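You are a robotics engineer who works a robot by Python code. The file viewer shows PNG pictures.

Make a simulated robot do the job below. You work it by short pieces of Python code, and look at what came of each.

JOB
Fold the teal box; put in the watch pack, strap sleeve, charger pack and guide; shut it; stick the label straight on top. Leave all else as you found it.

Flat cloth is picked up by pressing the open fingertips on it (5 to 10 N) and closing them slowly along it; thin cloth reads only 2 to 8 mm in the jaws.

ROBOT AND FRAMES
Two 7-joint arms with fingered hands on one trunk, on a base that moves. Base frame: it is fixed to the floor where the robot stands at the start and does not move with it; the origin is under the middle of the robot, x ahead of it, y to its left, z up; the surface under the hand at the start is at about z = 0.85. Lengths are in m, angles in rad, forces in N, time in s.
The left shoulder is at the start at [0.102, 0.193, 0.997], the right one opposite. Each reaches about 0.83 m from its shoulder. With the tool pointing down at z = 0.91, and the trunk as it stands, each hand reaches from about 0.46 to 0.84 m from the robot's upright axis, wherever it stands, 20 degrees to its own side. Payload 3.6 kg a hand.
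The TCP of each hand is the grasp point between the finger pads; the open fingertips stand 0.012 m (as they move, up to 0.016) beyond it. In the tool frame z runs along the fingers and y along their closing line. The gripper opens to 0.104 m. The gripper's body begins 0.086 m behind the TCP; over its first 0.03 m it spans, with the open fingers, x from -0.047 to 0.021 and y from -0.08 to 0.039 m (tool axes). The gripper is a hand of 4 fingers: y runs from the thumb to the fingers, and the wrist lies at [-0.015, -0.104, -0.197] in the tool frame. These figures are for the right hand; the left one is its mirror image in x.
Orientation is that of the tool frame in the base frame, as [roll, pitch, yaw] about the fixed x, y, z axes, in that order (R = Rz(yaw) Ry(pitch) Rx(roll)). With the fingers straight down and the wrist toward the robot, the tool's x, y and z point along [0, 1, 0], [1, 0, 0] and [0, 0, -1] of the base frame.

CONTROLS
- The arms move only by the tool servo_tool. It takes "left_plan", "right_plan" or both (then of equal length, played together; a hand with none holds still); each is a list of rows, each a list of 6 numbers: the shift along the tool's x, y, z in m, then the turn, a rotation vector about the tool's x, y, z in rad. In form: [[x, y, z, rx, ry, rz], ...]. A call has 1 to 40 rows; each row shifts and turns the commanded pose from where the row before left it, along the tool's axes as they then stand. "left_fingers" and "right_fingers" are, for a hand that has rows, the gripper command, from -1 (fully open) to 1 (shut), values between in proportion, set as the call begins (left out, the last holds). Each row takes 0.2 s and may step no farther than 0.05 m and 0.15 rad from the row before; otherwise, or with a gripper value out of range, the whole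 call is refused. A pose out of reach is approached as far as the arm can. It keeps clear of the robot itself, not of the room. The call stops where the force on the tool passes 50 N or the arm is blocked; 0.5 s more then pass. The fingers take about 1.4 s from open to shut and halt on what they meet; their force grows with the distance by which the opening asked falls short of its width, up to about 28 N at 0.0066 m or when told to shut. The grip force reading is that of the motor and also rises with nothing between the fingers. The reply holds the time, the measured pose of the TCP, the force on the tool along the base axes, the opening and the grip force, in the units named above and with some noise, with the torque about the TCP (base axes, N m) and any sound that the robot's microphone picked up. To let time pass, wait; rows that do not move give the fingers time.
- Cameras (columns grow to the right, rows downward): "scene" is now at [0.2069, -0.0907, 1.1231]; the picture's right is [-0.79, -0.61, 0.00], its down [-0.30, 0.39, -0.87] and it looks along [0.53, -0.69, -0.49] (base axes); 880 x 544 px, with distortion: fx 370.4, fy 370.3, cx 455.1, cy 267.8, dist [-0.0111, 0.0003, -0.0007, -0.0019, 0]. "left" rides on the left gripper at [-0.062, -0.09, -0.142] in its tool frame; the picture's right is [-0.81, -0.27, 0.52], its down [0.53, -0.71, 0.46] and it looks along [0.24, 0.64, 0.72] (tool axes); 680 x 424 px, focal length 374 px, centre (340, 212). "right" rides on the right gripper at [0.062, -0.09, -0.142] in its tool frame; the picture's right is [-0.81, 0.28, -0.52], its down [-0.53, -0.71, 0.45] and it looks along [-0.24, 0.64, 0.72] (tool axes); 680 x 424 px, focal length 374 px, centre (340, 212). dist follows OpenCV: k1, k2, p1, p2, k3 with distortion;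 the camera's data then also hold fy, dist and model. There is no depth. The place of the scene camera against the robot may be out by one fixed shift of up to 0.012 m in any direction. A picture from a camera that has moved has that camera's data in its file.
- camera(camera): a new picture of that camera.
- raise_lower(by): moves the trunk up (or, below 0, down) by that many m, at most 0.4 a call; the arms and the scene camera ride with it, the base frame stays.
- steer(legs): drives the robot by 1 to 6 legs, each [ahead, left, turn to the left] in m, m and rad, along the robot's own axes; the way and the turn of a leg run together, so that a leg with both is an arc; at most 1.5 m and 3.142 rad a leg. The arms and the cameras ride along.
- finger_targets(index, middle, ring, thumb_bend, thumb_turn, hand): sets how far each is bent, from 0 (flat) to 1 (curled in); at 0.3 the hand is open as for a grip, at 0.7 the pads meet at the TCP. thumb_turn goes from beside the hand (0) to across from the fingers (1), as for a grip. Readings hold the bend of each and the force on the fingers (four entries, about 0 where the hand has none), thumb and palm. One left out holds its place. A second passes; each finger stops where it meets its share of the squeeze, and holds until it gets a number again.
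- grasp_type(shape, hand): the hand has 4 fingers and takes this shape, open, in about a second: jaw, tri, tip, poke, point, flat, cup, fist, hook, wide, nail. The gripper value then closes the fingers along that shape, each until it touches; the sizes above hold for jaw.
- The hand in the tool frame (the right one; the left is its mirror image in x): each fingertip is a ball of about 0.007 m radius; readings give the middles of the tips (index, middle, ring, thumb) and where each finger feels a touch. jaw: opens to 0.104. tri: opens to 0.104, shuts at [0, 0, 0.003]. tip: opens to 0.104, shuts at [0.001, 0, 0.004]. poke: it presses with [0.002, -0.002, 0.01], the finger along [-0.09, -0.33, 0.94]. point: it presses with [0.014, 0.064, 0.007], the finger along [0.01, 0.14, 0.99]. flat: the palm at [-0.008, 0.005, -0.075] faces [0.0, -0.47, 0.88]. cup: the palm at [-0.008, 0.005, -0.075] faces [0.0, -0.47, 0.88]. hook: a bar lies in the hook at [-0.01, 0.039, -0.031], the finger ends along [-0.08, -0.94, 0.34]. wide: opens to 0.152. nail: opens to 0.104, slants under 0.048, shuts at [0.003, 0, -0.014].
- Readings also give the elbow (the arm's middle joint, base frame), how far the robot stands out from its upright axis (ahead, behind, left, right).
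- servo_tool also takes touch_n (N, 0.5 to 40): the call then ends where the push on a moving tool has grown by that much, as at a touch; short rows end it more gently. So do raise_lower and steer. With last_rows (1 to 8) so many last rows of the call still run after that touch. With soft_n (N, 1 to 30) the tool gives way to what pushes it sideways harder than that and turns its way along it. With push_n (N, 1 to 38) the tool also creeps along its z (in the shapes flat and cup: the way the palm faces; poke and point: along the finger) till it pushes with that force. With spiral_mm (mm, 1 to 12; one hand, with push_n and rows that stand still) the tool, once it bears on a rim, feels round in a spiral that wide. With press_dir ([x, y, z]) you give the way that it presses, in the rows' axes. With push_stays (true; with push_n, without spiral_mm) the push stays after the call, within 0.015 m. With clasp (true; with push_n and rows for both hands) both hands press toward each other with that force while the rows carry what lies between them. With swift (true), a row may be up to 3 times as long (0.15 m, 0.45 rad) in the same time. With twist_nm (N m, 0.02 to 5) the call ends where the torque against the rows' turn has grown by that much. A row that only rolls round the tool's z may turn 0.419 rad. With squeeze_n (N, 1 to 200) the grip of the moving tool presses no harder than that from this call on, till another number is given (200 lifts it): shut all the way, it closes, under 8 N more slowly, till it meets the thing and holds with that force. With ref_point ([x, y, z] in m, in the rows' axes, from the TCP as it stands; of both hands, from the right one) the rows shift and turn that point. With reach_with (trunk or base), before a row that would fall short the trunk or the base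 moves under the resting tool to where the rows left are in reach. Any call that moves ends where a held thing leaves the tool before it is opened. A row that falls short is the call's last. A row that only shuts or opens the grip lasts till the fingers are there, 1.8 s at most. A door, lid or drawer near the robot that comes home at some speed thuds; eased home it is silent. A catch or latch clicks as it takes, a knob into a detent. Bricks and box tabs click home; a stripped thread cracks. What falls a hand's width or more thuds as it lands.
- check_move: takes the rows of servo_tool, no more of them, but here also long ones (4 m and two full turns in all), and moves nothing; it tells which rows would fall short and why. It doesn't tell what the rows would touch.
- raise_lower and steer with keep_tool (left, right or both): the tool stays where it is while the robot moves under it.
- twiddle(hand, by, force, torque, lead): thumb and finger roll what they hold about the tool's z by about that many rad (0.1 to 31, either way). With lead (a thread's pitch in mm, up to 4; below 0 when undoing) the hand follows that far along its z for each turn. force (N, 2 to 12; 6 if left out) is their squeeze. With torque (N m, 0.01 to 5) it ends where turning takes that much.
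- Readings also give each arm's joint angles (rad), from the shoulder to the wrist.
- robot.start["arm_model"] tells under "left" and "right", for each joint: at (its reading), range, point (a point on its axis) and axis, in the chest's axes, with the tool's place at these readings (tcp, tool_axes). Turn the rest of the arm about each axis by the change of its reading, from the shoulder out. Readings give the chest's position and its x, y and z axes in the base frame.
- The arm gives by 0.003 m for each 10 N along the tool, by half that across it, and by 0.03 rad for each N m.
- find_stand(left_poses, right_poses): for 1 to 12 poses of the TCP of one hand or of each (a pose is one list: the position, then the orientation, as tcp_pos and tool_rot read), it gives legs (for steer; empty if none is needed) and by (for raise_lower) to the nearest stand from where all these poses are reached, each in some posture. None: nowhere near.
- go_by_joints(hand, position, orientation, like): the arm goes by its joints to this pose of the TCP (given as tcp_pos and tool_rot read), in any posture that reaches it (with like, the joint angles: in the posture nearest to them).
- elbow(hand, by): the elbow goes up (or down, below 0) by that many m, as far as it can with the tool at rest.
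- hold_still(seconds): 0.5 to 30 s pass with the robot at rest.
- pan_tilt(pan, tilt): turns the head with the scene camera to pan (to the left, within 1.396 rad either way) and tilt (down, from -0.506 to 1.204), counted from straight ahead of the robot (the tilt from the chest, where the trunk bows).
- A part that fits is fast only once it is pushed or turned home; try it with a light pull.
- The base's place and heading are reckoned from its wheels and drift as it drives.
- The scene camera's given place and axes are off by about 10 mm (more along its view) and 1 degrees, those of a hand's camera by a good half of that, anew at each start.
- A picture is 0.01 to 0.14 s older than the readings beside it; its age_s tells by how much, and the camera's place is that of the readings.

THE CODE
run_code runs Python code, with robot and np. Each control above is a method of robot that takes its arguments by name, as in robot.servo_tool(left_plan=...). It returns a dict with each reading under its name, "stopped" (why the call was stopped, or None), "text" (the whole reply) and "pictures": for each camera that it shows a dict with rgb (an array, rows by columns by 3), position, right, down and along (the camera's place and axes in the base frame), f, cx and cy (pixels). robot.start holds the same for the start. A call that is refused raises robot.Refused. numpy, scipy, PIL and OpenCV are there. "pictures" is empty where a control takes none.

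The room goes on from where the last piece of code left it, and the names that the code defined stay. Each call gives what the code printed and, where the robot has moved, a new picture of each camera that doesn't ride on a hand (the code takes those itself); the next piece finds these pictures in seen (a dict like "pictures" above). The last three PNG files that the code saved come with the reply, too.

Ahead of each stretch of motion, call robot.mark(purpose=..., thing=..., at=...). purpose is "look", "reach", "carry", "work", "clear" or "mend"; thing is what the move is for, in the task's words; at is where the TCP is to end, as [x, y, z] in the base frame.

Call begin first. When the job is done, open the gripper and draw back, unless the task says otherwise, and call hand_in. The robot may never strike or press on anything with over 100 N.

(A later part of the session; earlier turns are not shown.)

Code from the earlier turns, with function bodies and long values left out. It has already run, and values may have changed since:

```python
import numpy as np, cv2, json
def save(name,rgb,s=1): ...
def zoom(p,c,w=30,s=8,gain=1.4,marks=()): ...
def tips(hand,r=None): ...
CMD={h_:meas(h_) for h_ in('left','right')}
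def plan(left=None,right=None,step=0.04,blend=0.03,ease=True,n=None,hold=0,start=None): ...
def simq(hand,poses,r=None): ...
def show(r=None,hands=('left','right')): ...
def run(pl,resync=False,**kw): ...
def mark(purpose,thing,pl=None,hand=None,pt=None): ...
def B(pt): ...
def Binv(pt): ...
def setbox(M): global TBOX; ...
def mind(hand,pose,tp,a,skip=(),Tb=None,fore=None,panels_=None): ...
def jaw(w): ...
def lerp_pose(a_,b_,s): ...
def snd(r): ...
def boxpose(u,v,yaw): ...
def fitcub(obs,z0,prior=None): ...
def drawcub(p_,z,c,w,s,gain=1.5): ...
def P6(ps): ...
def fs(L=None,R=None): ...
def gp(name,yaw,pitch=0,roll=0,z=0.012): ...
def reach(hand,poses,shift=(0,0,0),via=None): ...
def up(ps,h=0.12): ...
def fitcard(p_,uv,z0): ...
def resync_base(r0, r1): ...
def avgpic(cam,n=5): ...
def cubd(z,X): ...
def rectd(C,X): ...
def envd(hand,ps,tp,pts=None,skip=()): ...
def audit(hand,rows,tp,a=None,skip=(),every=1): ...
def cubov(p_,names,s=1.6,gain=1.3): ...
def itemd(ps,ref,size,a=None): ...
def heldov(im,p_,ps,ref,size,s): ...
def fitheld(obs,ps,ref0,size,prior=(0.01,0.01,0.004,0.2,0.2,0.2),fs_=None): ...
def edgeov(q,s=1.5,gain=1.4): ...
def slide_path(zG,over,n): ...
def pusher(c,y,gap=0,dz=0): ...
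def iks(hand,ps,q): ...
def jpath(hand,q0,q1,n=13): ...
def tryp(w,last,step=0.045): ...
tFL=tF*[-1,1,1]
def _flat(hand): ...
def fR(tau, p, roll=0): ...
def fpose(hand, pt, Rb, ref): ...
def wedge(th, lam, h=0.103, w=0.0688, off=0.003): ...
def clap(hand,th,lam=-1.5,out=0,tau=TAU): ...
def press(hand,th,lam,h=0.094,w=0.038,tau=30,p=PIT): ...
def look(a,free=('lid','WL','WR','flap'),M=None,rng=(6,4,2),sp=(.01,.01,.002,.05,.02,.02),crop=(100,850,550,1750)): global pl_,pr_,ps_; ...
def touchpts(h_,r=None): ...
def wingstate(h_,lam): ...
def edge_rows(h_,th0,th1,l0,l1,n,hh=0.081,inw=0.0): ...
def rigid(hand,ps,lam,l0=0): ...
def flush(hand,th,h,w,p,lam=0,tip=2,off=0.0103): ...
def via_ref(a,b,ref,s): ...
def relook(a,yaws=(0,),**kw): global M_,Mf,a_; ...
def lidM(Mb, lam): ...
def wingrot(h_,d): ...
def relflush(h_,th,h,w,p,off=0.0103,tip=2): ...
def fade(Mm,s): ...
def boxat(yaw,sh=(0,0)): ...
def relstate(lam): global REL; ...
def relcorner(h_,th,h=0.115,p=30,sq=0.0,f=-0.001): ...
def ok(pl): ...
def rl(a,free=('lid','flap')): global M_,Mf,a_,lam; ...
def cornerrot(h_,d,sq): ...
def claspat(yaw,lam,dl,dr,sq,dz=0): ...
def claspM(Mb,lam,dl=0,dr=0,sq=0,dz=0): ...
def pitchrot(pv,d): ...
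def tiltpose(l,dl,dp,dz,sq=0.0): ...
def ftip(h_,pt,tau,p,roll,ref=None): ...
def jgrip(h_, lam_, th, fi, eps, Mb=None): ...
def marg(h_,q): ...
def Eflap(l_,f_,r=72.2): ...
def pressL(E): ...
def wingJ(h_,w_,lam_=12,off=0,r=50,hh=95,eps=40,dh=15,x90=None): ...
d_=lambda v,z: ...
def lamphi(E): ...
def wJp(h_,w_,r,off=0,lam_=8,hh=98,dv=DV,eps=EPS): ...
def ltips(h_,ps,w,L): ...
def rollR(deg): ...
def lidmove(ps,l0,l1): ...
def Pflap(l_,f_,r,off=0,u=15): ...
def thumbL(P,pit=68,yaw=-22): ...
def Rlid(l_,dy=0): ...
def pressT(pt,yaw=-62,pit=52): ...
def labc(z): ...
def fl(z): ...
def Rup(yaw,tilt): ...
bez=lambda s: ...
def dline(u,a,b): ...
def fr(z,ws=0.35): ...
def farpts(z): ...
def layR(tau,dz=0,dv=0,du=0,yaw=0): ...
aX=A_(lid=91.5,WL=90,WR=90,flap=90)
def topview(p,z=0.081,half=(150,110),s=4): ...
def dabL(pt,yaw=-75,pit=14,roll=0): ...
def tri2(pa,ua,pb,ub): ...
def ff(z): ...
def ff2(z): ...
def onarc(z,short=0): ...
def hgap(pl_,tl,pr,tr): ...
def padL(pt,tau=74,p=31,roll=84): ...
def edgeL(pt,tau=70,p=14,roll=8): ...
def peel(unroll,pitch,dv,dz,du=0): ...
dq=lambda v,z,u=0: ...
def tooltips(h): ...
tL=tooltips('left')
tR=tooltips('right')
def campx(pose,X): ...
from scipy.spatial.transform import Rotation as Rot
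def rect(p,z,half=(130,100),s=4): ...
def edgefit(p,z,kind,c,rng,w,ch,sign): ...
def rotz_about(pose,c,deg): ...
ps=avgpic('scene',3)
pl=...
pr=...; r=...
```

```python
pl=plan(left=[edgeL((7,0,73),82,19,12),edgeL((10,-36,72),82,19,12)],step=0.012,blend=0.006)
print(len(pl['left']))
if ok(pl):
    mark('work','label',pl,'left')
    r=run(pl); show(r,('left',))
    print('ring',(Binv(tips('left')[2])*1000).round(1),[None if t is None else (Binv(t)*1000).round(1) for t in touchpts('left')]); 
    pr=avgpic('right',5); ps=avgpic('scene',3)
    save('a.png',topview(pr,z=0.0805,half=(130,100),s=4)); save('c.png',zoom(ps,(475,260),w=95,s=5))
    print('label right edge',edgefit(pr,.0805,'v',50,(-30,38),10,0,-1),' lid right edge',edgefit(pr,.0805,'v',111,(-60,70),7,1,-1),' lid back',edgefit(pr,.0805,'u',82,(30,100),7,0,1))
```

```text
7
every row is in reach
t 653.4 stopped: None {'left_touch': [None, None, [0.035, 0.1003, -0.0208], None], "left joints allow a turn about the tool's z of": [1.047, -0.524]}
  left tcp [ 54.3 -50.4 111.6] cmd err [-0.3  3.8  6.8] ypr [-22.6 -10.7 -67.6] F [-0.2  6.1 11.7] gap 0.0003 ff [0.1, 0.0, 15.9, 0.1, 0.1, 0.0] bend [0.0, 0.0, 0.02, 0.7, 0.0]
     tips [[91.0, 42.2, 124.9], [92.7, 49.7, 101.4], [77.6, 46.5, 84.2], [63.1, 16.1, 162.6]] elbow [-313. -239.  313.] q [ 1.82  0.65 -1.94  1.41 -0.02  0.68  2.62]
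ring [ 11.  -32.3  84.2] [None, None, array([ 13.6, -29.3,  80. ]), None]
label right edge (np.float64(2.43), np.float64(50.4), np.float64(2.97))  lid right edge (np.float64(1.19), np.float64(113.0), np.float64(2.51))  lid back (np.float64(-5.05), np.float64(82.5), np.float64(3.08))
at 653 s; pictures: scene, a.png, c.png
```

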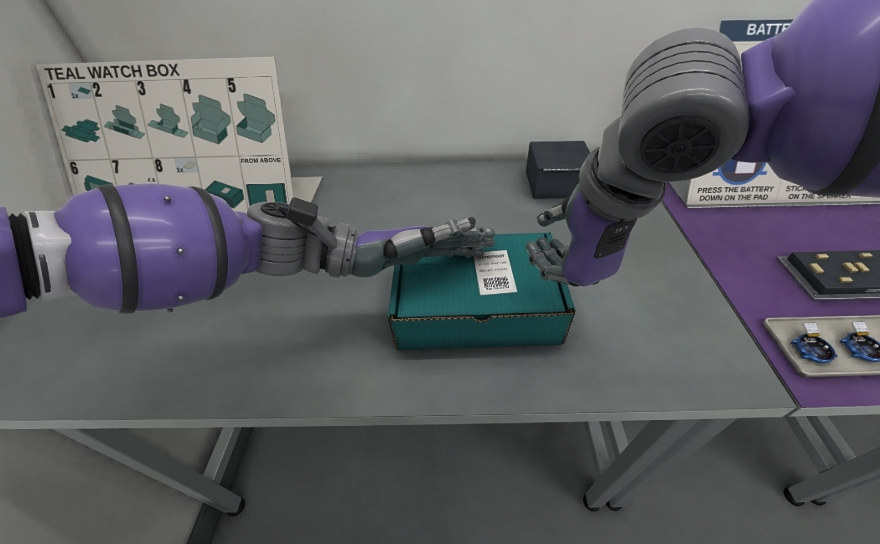

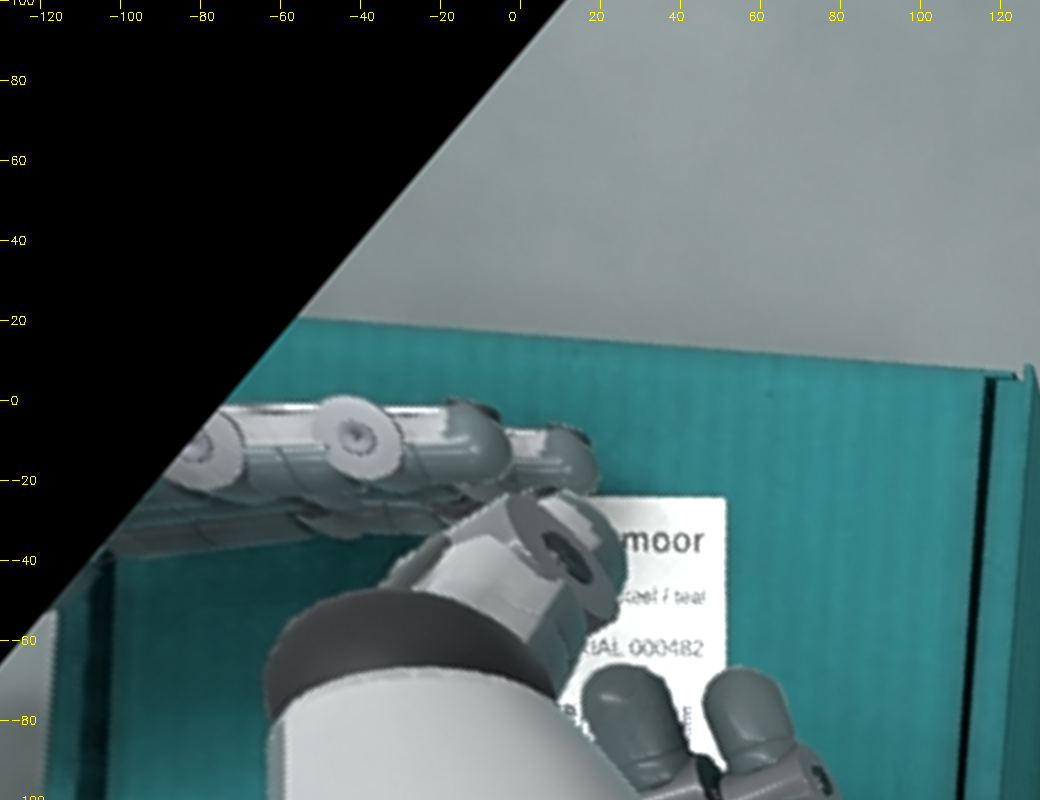

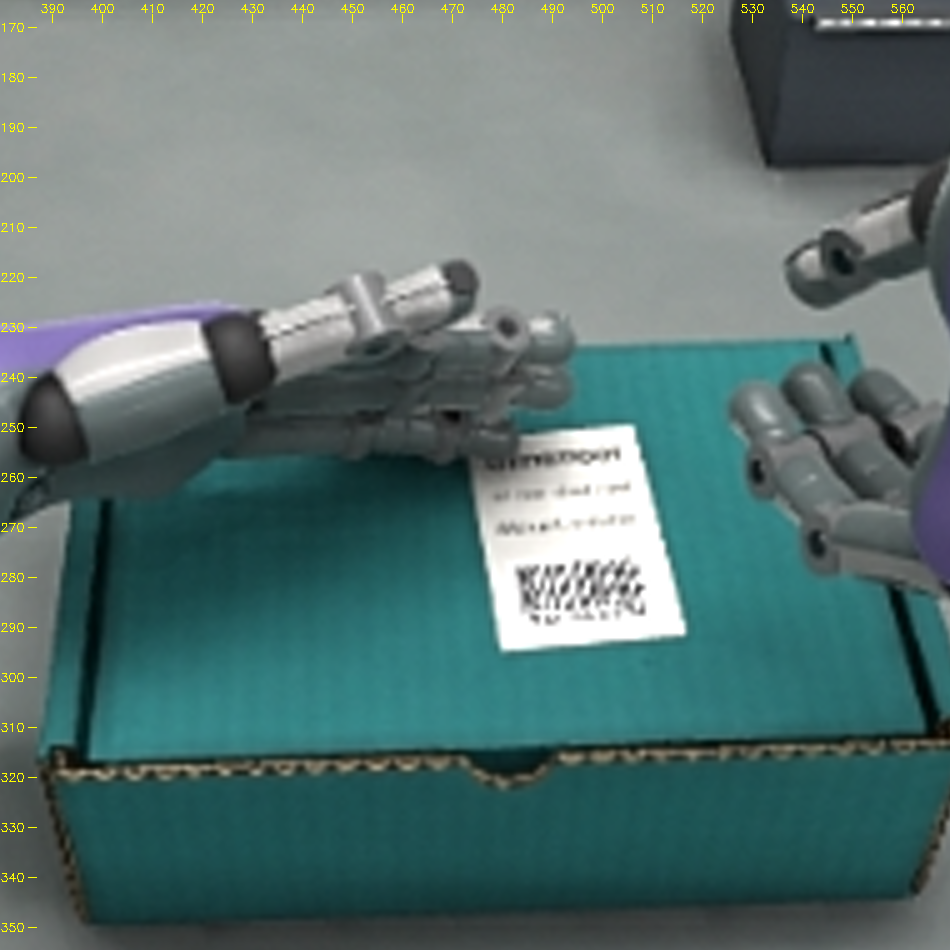

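```python
Mf=boxpose(0.0728,0.0136,3.9); setbox(Mf)
save('a.png',topview(pr,z=0.0805,half=(130,100),s=4)); save('c.png',topview(ps,z=0.0805,half=(130,100),s=4))
print('ring',(Binv(tips('left')[2])*1000).round(1))
pR1,RR1=CMD['right']
tRo=jaw(0.104)
for d,rv in [((70,0,50),(0,0,0)),((90,0,60),(0,0,0)),((90,0,60),(0,10,0)),((110,10,60),(0,12,0)),((100,-10,70),(-6,10,0))]:
    ps_=(pR1+np.array(d)*1e-3,Rot.from_euler('xyz',rv,degrees=True).as_matrix()@RR1)
    q,e,pts=simq('right',[lerp_pose(CMD['right'],ps_,s) for s in (0.33,0.66,1)])[-1]
    print(d,rv,np.round(q,2),round(e,4),mind('right',ps_,tRo,aX),'elbow',(pts[3]*1000).round() if len(pts)>3 else '',[campx(ps_,B(np.array(x)*1e-3)).tolist() for x in[(-110,80,80),(110,80,80),(110,-80,80),(-110,-80,80)]])
tau=82-4.2
for u,v in[(8,1),(11,-28),(25,2)]:
    ps_=edgeL((u,v,80),tau,19,12); q,e,pts=simq('left',[ps_])[-1]
    print(u,v,np.round(q,2),round(e,4),hgap(ps_,tL,CMD['right'],tR))
```

```text
ring [ 7.  32.5 84.2]
(70, 0, 50) (0, 0, 0) [ 2.43  1.02 -1.97  2.06 -1.58  1.17  0.63] 0.0 (np.float64(76.0), 'ring_tip:R1R') elbow [ 498. -280.  436.] [[377.0, 446.0], [254.0, 301.0], [414.0, 209.0], [515.0, 380.0]]
(90, 0, 60) (0, 0, 0) [ 2.45  1.08 -1.96  2.05 -1.55  1.19  0.56] 0.0 (np.float64(92.9), 'ring_tip:R1R') elbow [ 508. -294.  434.] [[384.0, 449.0], [268.0, 311.0], [421.0, 224.0], [516.0, 385.0]]
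(90, 0, 60) (0, 10, 0) [ 2.4   1.17 -1.93  2.04 -1.46  1.08  0.47] 0.0 (np.float64(91.6), 'ring_tip:R1R') elbow [ 524. -314.  417.] [[367.0, 396.0], [254.0, 283.0], [407.0, 196.0], [488.0, 336.0]]
(110, 10, 60) (0, 12, 0) [ 2.39  1.21 -1.92  1.98 -1.4   1.07  0.36] 0.0001 (np.float64(100.7), 'ring_tip:R1R') elbow [ 530. -323.  411.] [[377.0, 391.0], [272.0, 287.0], [422.0, 202.0], [495.0, 333.0]]
(100, -10, 70) (-6, 10, 0) [ 2.43  1.17 -1.91  1.97 -1.31  1.19  0.38] 0.0001 (np.float64(109.7), 'ring_tip:R1R') elbow [ 524. -314.  422.] [[347.0, 410.0], [234.0, 303.0], [379.0, 212.0], [460.0, 343.0]]
8 1 [ 1.85  0.7  -1.98  1.57 -0.04  0.6   2.65] 0.0 (50, 'index_tip', 'ring_tip')
11 -28 [ 1.85  0.76 -2.    1.7  -0.05  0.51  2.64] 0.0 (38, 'index_tip', 'ring_tip')
25 2 [ 1.85  0.66 -1.98  1.56 -0.03  0.57  2.66] 0.0 (37, 'thumb_tip', 'ring_tip')
at 653 s; pictures: a.png, c.png
```

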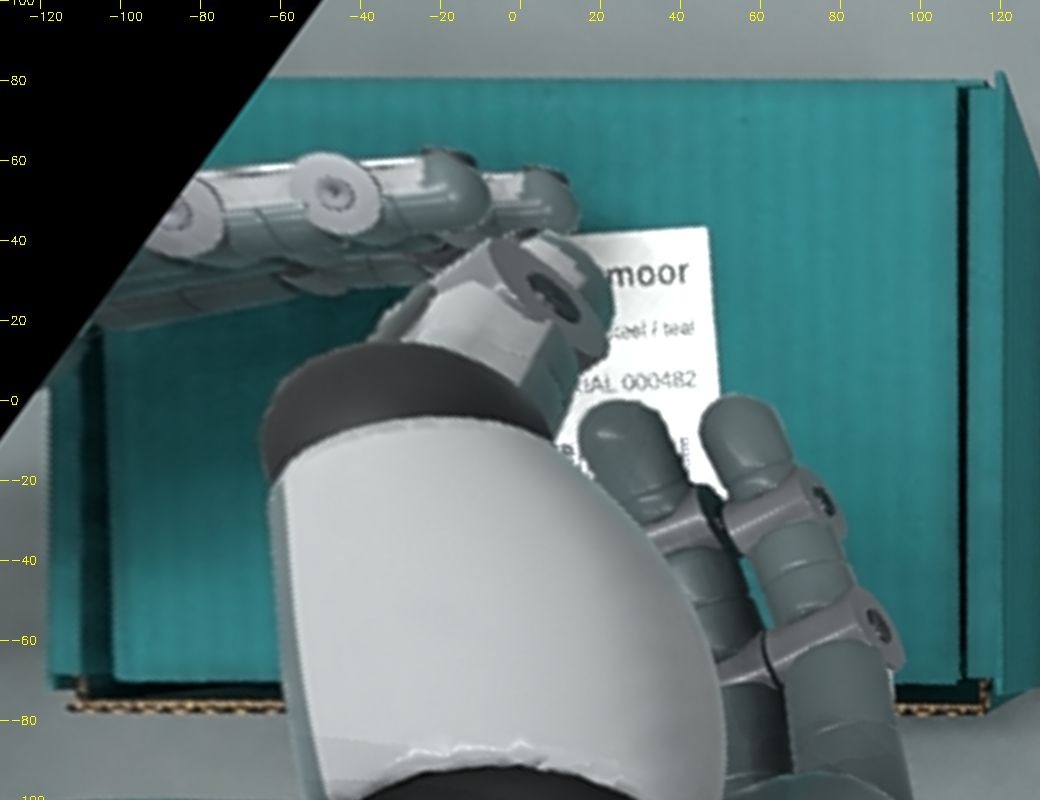

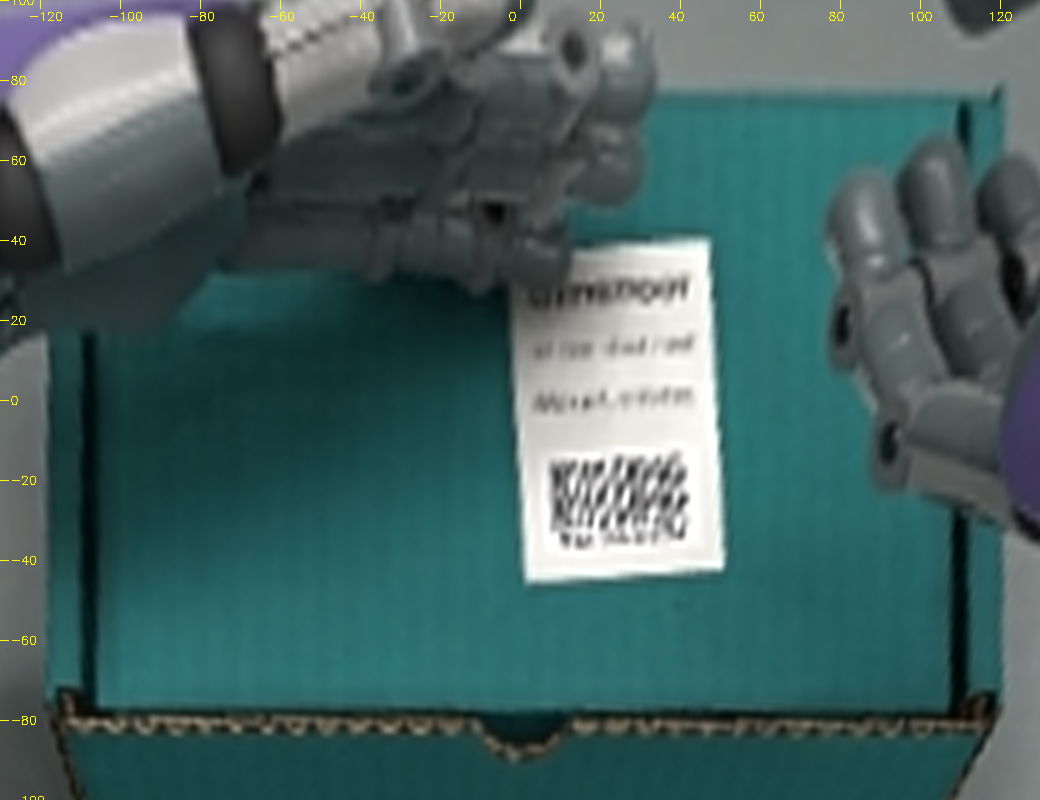

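```python
tau=77.8
def E(u,v,z): return edgeL((u,v,z),tau,19,12)
seq=[E(7,31,80),E(8,30,89),E(17,15,92),E(25,2,88),E(25,2,79),E(25,2,72),E(25,2,70),E(25,2,70),E(25,2,70),
     E(25,2,80),E(24,2,89),E(16,1,91),E(9,0,88),E(9,0,79),E(9,0,72),E(9,0,70),E(9,0,70),E(9,0,70),
     E(9,0,80),E(9,-1,89),E(10,-15,91),E(11,-29,87),E(11,-29,78),E(11,-29,71),E(11,-29,69),E(11,-29,69),E(11,-29,69),E(11,-29,69)]
PRf=(pR1+np.array([80,0,55])*1e-3,Rot.from_euler('xyz',[0,8,0],degrees=True).as_matrix()@RR1)
pr_=plan(right=[PRf],n=7)['right']; pr_=pr_+[pr_[-1]]*(len(seq)-len(pr_))
pl={'left':seq,'right':pr_}
# fingers open over ~1.4 s: check with the opening growing along the path
print([ (hgap(a,tL,b,jaw(min(0.104,0.018+0.015*(i+1))))[0],float(mind('right',b,jaw(min(0.104,0.018+0.015*(i+1))),aX)[0])) for i,(a,b) in enumerate(zip(seq,pr_))][:10])
if ok(pl):
    mark('work','label',pl,'left')
    r=run(pl,right_fingers=-1); show(r)
    print('ring',(Binv(tips('left')[2])*1000).round(1),[None if t is None else (Binv(t)*1000).round(1) for t in touchpts('left')]); 
    pr=avgpic('right',5); ps=avgpic('scene',3)
    save('a.png',topview(pr,z=0.0805,half=(130,100),s=4)); save('c.png',zoom(ps,(480,285),w=100,s=5))
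```

```text
[(79, 55.2), (88, 57.2), (84, 60.9), (85, 64.5), (101, 70.2), (118, 77.7), (125, 83.5), (125, 83.5), (125, 83.5), (121, 83.5)]
every row is in reach
t 660.2 stopped: None {'left_mean force': [5.8, 4.9, 12.16], 'left_touch': [None, None, [0.0337, 0.1039, -0.0235], None], 'right_mean force': [-0.02, -0.04, -0.03], "left joints allow a turn about the tool's z of": [1.745, -0.524], "right joints allow a turn about the tool's z of": [4.014, -1.571]}
  left tcp [  59.7 -111.6  108.6] cmd err [-3.5  0.   6.8] ypr [-23.  -10.2 -67.6] F [-6.  -3.9 14.8] gap 0.0003 ff [0.0, 0.1, 18.4, 0.0, 0.0, 0.0] bend [0.0, 0.0, 0.0, 0.7, 0.0]
     tips [[96.2, -19.0, 122.2], [97.9, -11.4, 98.8], [83.9, -11.8, 83.1], [68.4, -45.2, 159.8]] elbow [-344. -263.  315.] q [ 1.82  0.78 -1.96  1.71 -0.05  0.49  2.58]
  right tcp [239.4  -6.8 218.2] cmd err [-1.3 -0.3 -0.1] ypr [-153.4  -60.1   -7.2] F [ 1.  -0.5  0. ] gap 0.0981 ff [0.0, 0.1, 0.0, 0.1, 0.1, 0.1] bend [0.3, 0.3, 0.3, 0.35, 0.97]
     tips [[250.1, -31.3, 166.2], [235.6, -37.5, 166.6], [222.5, -48.4, 171.1], [231.3, 22.7, 268.5]] elbow [ 516. -299.  419.] q [ 2.37  1.12 -1.9   2.04 -1.5   1.1   0.52]
ring [  9.3 -26.1  83.1] [None, None, array([ 11.1, -21.3,  79.3]), None]
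at 663 s; pictures: scene, a.png, c.png
```

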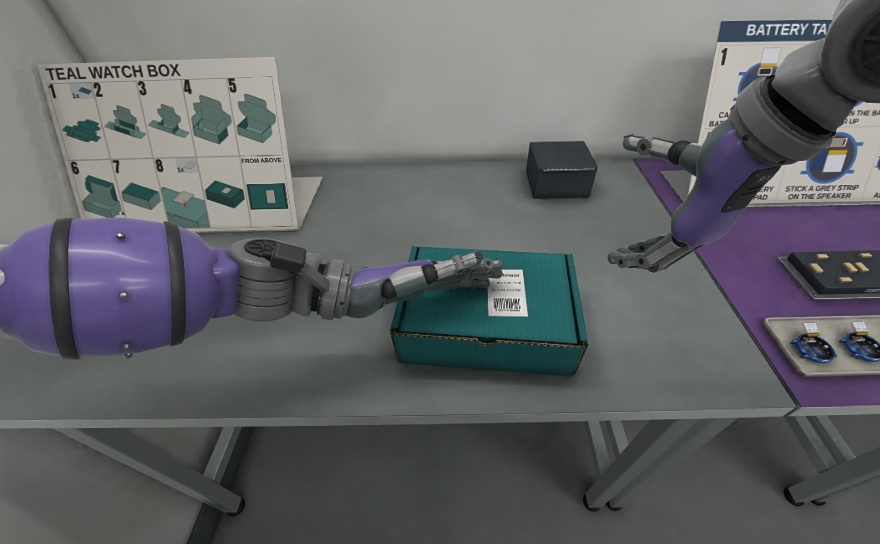

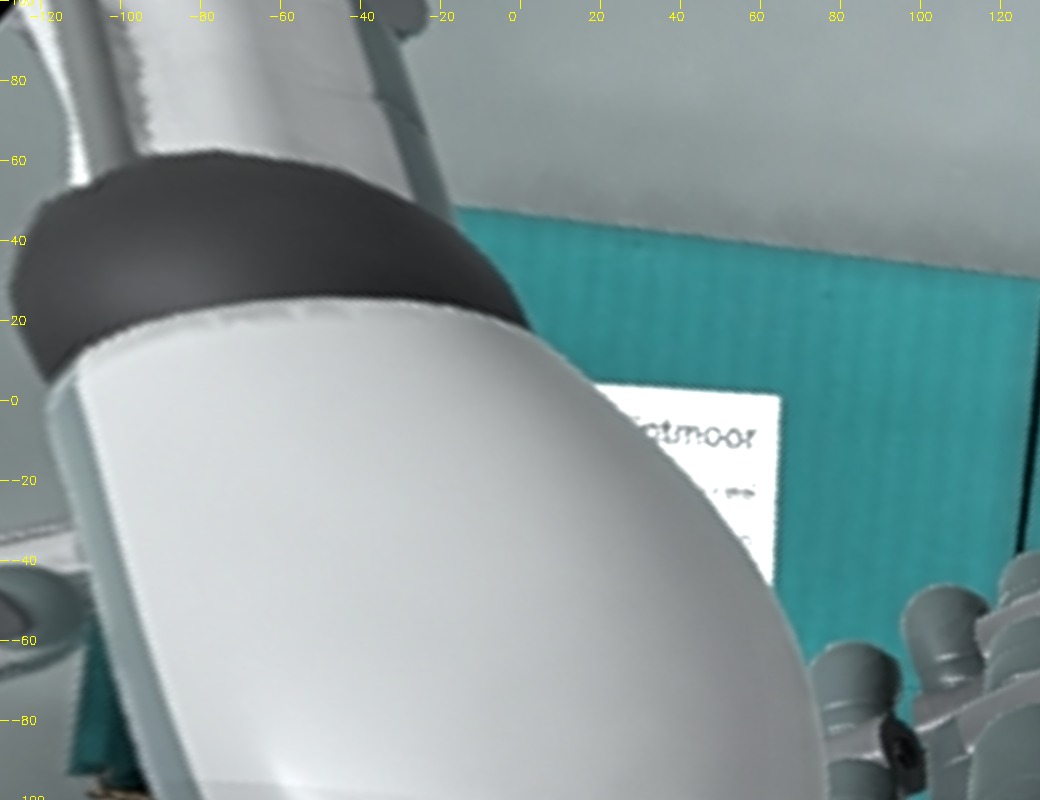

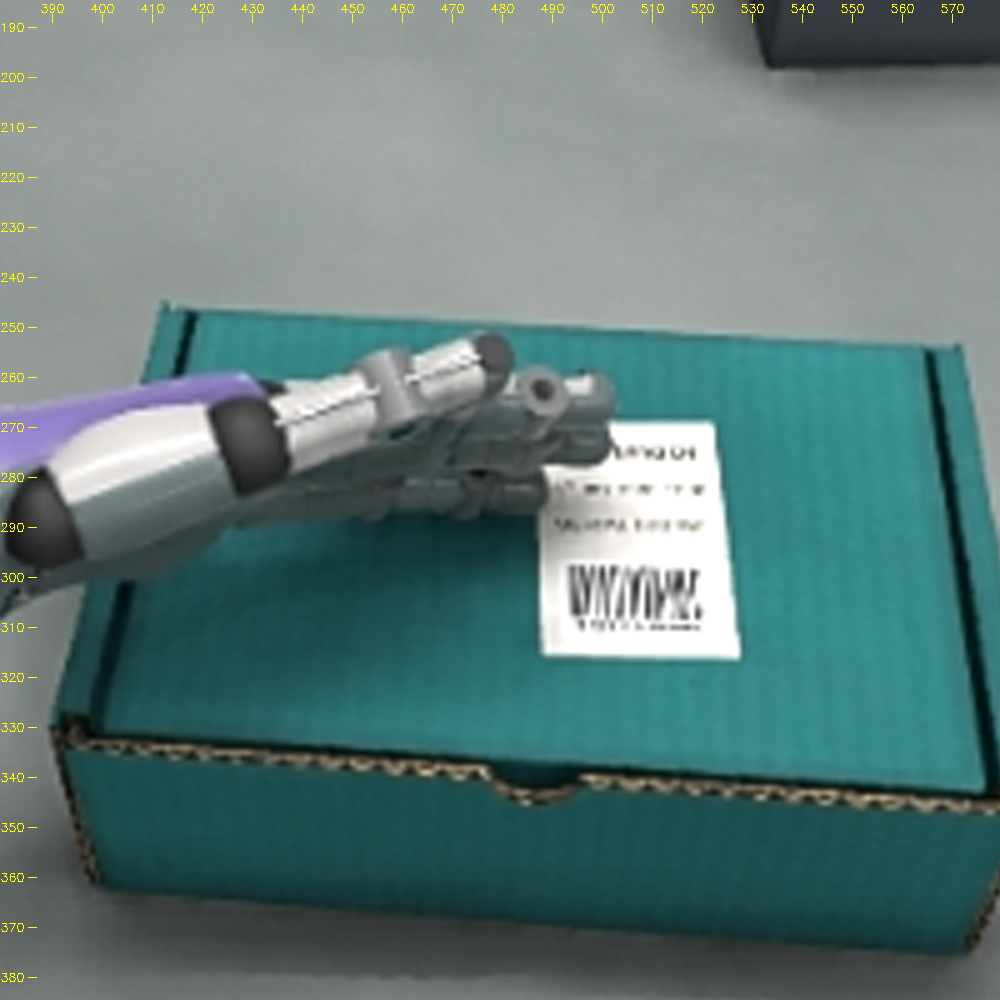

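```python
def rot2(a): a=np.radians(a); return np.array([[np.cos(a),-np.sin(a)],[np.sin(a),np.cos(a)]])
# label far-right corner in right-camera top view: (65,1.2); back edge -7.2 deg
t=np.array([65,1.2])-rot2(-7.2)@np.array([46.8,43.3]); o=np.array([72.8,13.6])+rot2(3.9)@t
print(t,o)
Mf=boxpose(o[0]*1e-3,o[1]*1e-3,3.9-7.2); setbox(Mf)
save('a.png',topview(pr,z=0.0805,half=(130,100),s=4)); save('c.png',topview(ps,z=0.0805,half=(130,100),s=4))
print('ring',(Binv(tips('left')[2])*1000).round(1),[None if t is None else (Binv(t)*1000).round(1) for t in touchpts('left')])
for c in [(-119,-78),(119,-78)]:
    X=B(np.array([c[0],c[1],0])*1e-3); print((X*1000).round(),'to table edge',round((X[1]-(-0.1604+0.0455*X[0]))*1000))
plf=avgpic('left',3); save('b.png',plf['rgb'],1.4)
```

```text
[ 13.1421 -35.893 ] [ 88.3529 -21.316 ]
ring [-5.   9.2 83.1] [None, None, array([-3.8, 14.3, 79.3]), None]
[-35. -92.   0.] to table edge 70
[ 203. -106.    0.] to table edge 45
at 666 s; pictures: a.png, c.png, b.png
```

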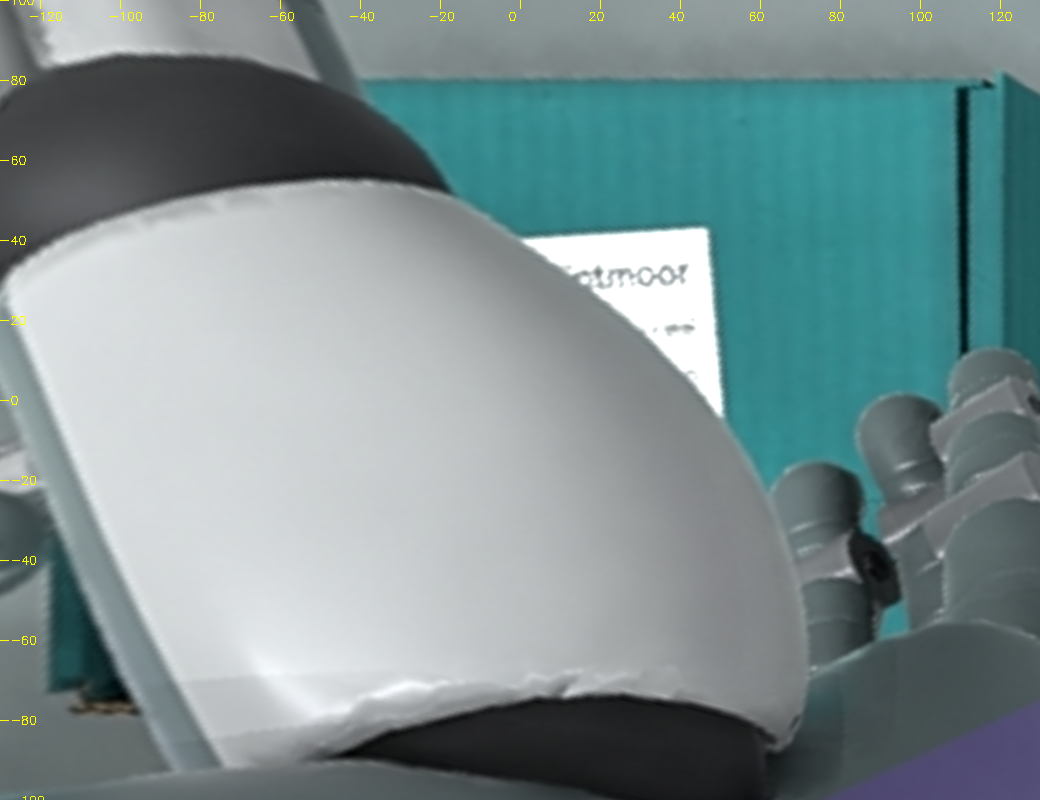

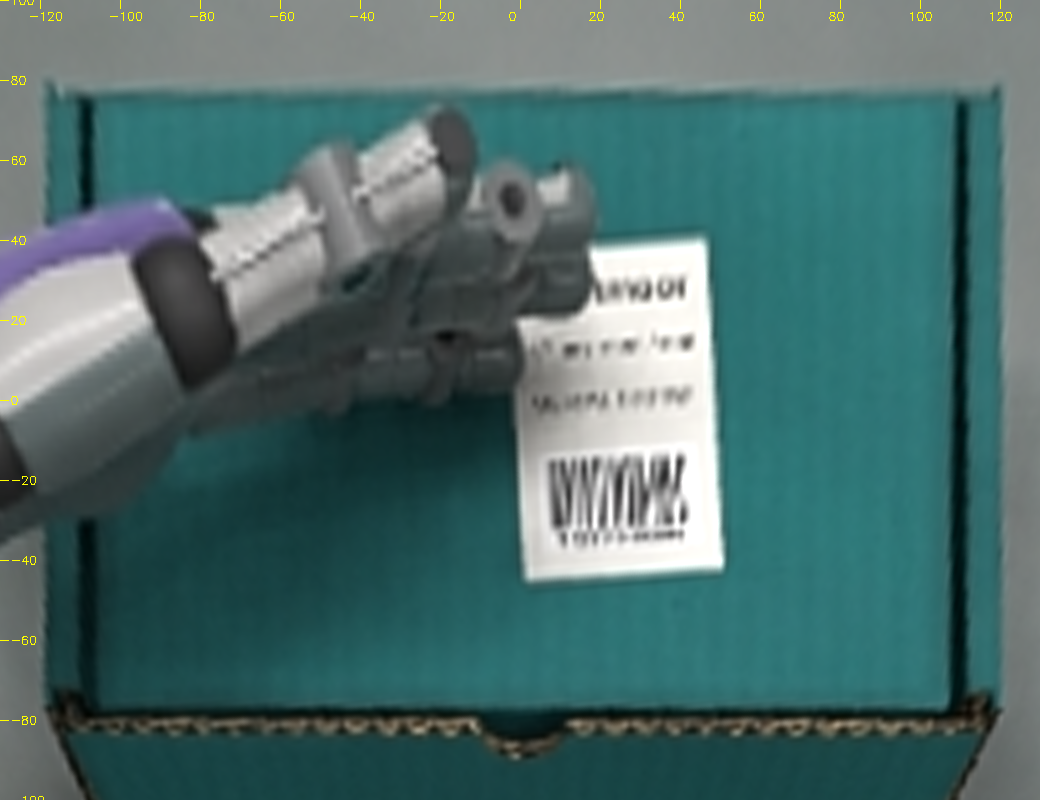

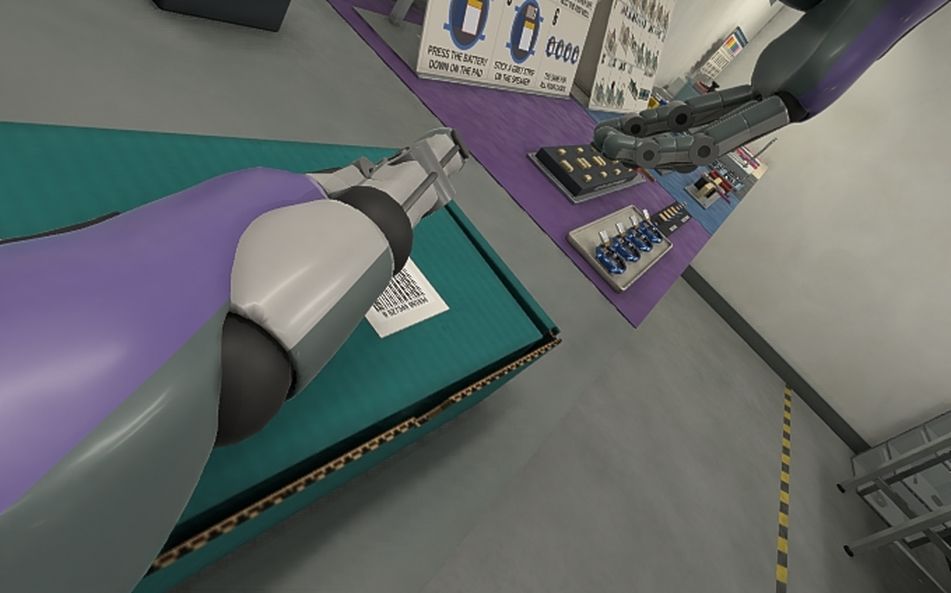

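```python
tau=77.8-7.2
cur=Binv(CMD['left'][0]+CMD['left'][1]@tFL[2])*1000; print(cur.round(1))
u0,v0=cur[0]-1.5,cur[1]+1.0
seq=[E(u0,v0,78),E(u0,v0,92),E(u0,v0,104),E(u0+6,v0-1,109),E(20,1,108),E(25,0,101),E(25,0,91),E(25,0,82),E(25,0,75),E(25,0,72),E(25,0,72),E(25,0,72)]
pl={'left':seq}
print([float(mind('left',p_,tL,aX,skip=('ring_tip',))[0]) for p_ in seq])
if ok(pl):
    mark('work','label',pl,'left')
    r=run(pl); show(r,('left',))
    print('ring',(Binv(tips('left')[2])*1000).round(1),[None if t is None else (Binv(t)*1000).round(1) for t in touchpts('left')]); 
    ps=avgpic('scene',3)
    save('c.png',topview(ps,z=0.0805,half=(130,100),s=4))
```

```text
[-3.   6.6 69. ]
[2.0, 16.0, 28.0, 33.0, 32.1, 25.1, 15.1, 6.1, -0.9, -3.9, -3.9, -3.9]
every row is in reach
t 671.0 stopped: None {'left_mean force': [1.52, 2.01, 6.0], 'left_touch': [None, None, [0.0313, 0.1019, -0.0227], None], 'right_mean force': [-0.1, 0.13, -0.17], "left joints allow a turn about the tool's z of": [1.92, -0.524]}
  left tcp [  89.2 -121.2  108.7] cmd err [-1.6 -1.4  3.9] ypr [-20.  -14.1 -68. ] F [-1.5 -2.1  6.9] gap 0.0003 ff [0.1, 0.1, 7.0, 0.0, 0.0, 0.0] bend [0.0, 0.0, 0.0, 0.7, 0.0]
     tips [[126.8, -28.7, 119.7], [128.5, -21.8, 96.1], [114.5, -23.0, 83.9], [98.7, -53.6, 158.1]] elbow [-327. -253.  313.] q [ 1.82  0.72 -1.97  1.74 -0.04  0.43  2.62]
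ring [26.2 -0.2 83.9] [None, None, array([27.8,  2.9, 78.6]), None]
at 671 s; pictures: scene, c.png
```

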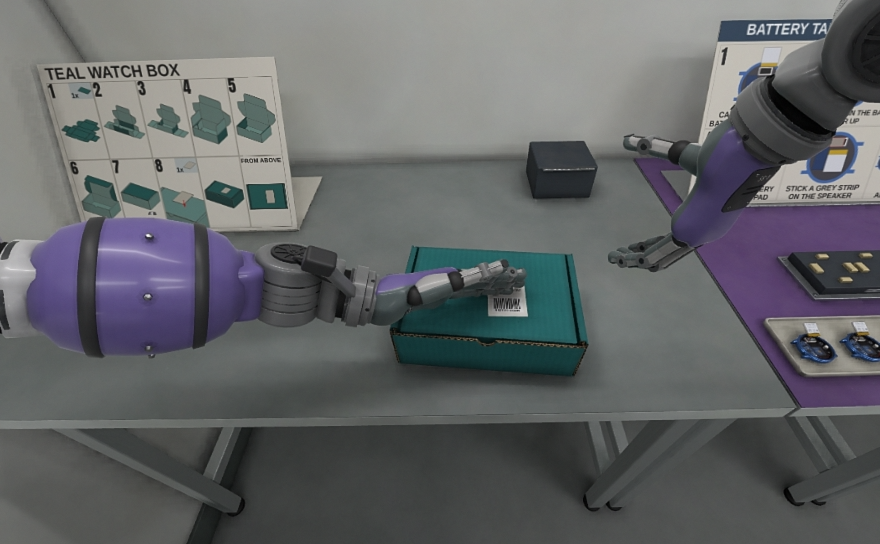

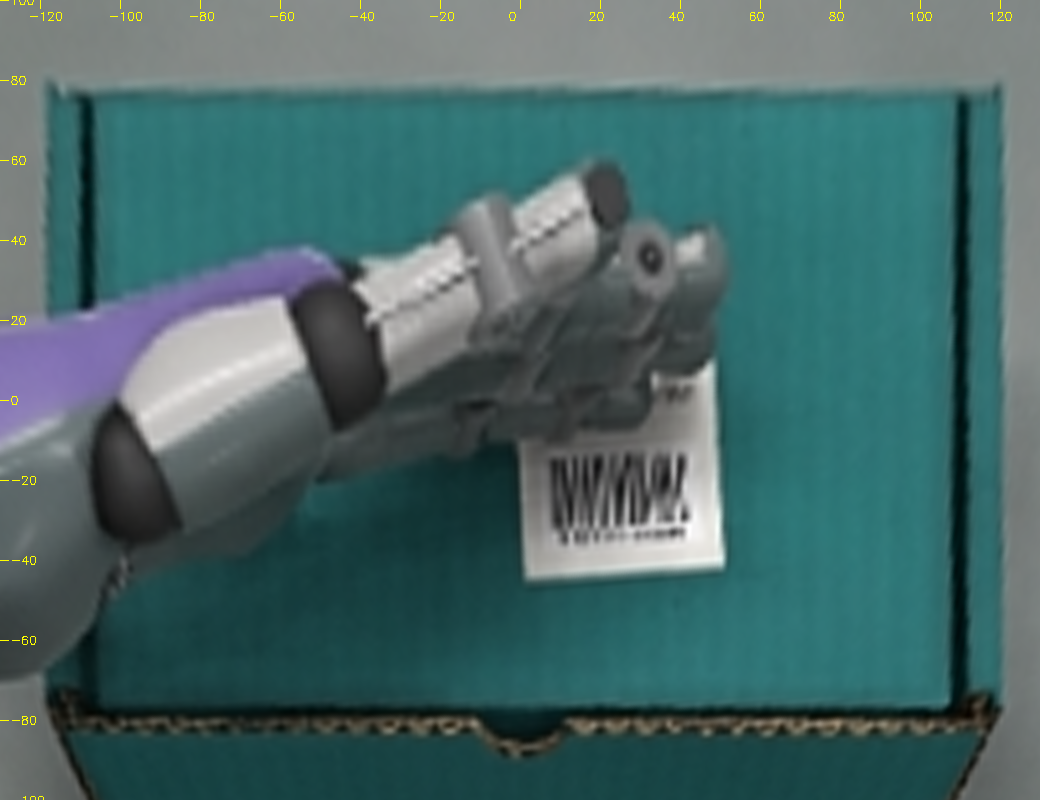

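```python
seq=[E(25,0,67),E(25,0,67),E(25,0,67),E(25,0,78),E(25,0,92),E(25,0,104),E(22,-5,109),E(12,-21,108),E(9,-26,100),E(9,-26,90),E(9,-26,81),E(9,-26,73),E(9,-26,67),E(9,-26,67),E(9,-26,67)]
pl={'left':seq}
if ok(pl):
    mark('work','label',pl,'left')
    r=run(pl); show(r,('left',))
    print('ring',(Binv(tips('left')[2])*1000).round(1),[None if t is None else (Binv(t)*1000).round(1) for t in touchpts('left')]); 
    ps=avgpic('scene',3)
    save('c.png',topview(ps,z=0.0805,half=(130,100),s=4))
```

```text
every row is in reach
t 674.5 stopped: None {'left_mean force': [2.35, 2.91, 8.38], 'left_touch': [None, None, [0.03, 0.1017, -0.0232], None], 'right_mean force': [0.24, -0.09, 0.33], "left joints allow a turn about the tool's z of": [2.094, -0.524]}
  left tcp [  72.  -145.4  107.7] cmd err [-1.4 -0.5  7.9] ypr [-21.8 -12.2 -67.8] F [-1.8 -2.6  8.7] gap 0.0003 ff [0.1, 0.1, 9.8, 0.1, 0.0, 0.0] bend [0.0, 0.0, 0.0, 0.7, 0.0]
     tips [[109.6, -53.0, 119.9], [110.6, -45.0, 95.7], [97.3, -47.0, 84.6], [81.4, -78.3, 158.0]] elbow [-346. -273.  317.] q [ 1.81  0.8  -1.98  1.83 -0.05  0.4   2.57]
ring [ 10.4 -25.1  84.6] [None, None, array([ 12.1, -22. ,  80.3]), None]
at 674 s; pictures: scene, c.png
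```

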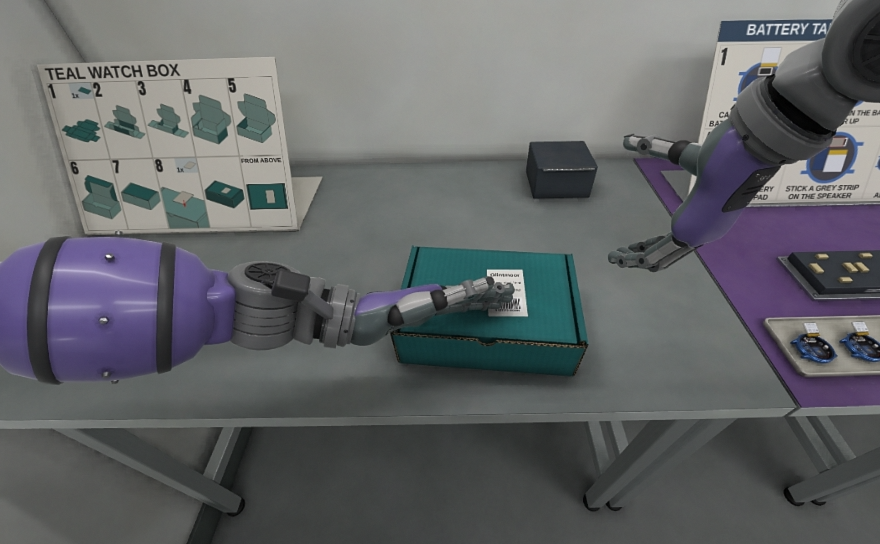

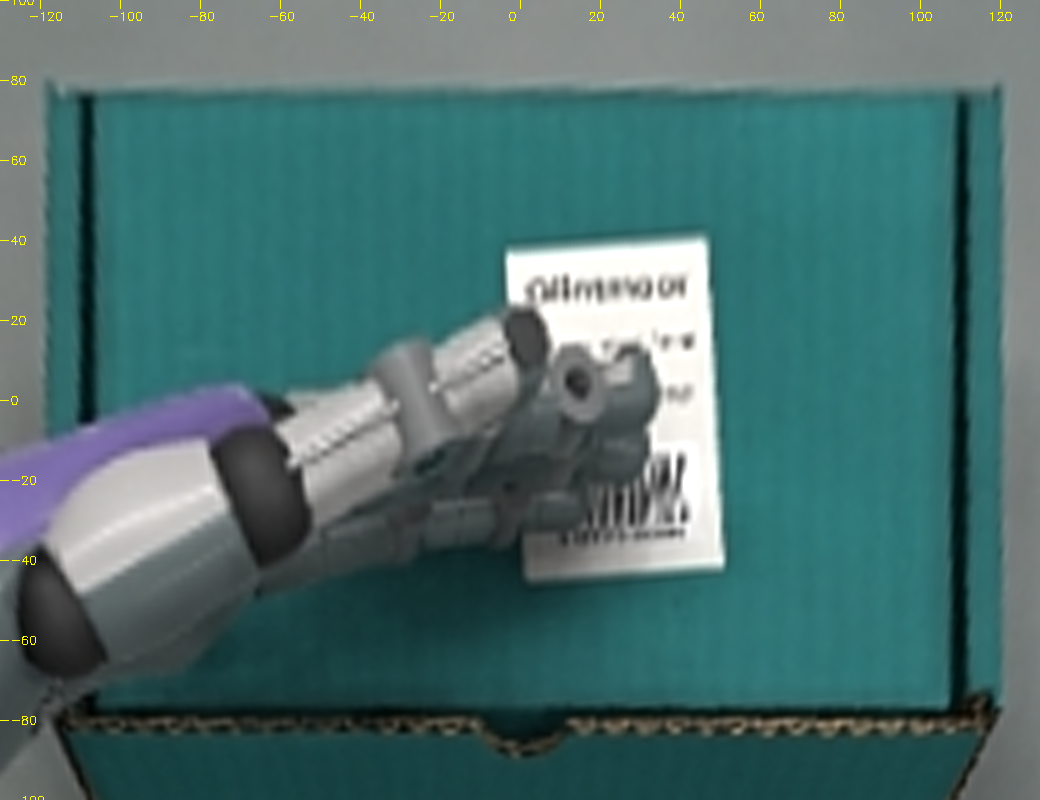

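```python
up=[E(9,-26,80),E(9,-26,96)]
start=dict(CMD); start['left']=up[-1]
pl2=plan(left=[E(9,-26,125),E(-170,-20,200)],step=0.04,blend=0.025,start=start)
pl={'left':up+pl2['left']}
sq=simq('left',pl['left']); print(np.round(sq[-1][0],2),[round(s[1],4) for s in sq],(sq[-1][2]*1000).round())
print([float(mind('left',p_,tL,aX)[0]) for p_ in pl['left']])
if ok(pl):
    mark('clear','label',pl,'left')
    r=run(pl,left_fingers=-1); show(r)
    ps=avgpic('scene',8); pr=avgpic('right',5); plf=avgpic('left',5)
    save('c.png',zoom(ps,(490,310),w=110,s=5,gain=1.5)); save('a.png',topview(ps,z=0.0815,half=(130,100),s=4)); save('b.png',plf['rgb'],1.5)
```

```text
[ 2.3   1.17 -2.19  1.74 -0.15  0.96  2.84] [np.float64(0.0), np.float64(0.0), np.float64(0.0), np.float64(0.0), np.float64(0.0), np.float64(0.0), np.float64(0.0), np.float64(0.0), np.float64(0.0)] [[ -61. -486.  367.]
 [-129. -490.  367.]
 [-216. -459.  378.]
 [-414. -363.  396.]
 [-400. -271.  367.]
 [-317. -107.  302.]
 [-265. -103.  283.]]
[-7.5, 8.4, 25.1, 48.3, 62.7, 77.1, 90.2, 110.1, 121.6]
every row is in reach
t 676.7 stopped: None {"left joints allow a turn about the tool's z of": [1.745, -0.175]}
  left tcp [-106.5 -128.2  236.4] cmd err [-1.5  0.3  3.6] ypr [-17.1 -17.3 -68. ] F [-0.3 -0.  -0.6] gap 0.0003 ff [0.0, 0.1, 0.0, 0.0, 0.1, 0.0] bend [0.0, 0.0, 0.0, 0.7, 0.0]
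     tips [[-68.7, -35.6, 245.3], [-68.0, -28.3, 220.9], [-83.3, -31.1, 204.1], [-96.6, -59.6, 284.4]] elbow [-413. -366.  394.] q [ 2.29  1.18 -2.17  1.74 -0.16  0.97  2.85]
  right tcp [239.3  -5.9 217.8] cmd err [-1.4  0.5 -0.5] ypr [-153.5  -60.1   -7.2] F [-0.5  0.4  0.4] gap 0.0981 ff [0.0, 0.0, 0.0, 0.0, 0.0, 0.0] bend [0.3, 0.3, 0.3, 0.35, 0.97]
     tips [[250.0, -30.5, 165.8], [235.5, -36.7, 166.2], [222.3, -47.5, 170.8], [231.3, 23.7, 268.1]] elbow [ 516. -299.  419.] q [ 2.37  1.12 -1.9   2.04 -1.5   1.1   0.52]
at 677 s; pictures: scene, c.png, a.png, b.png
```

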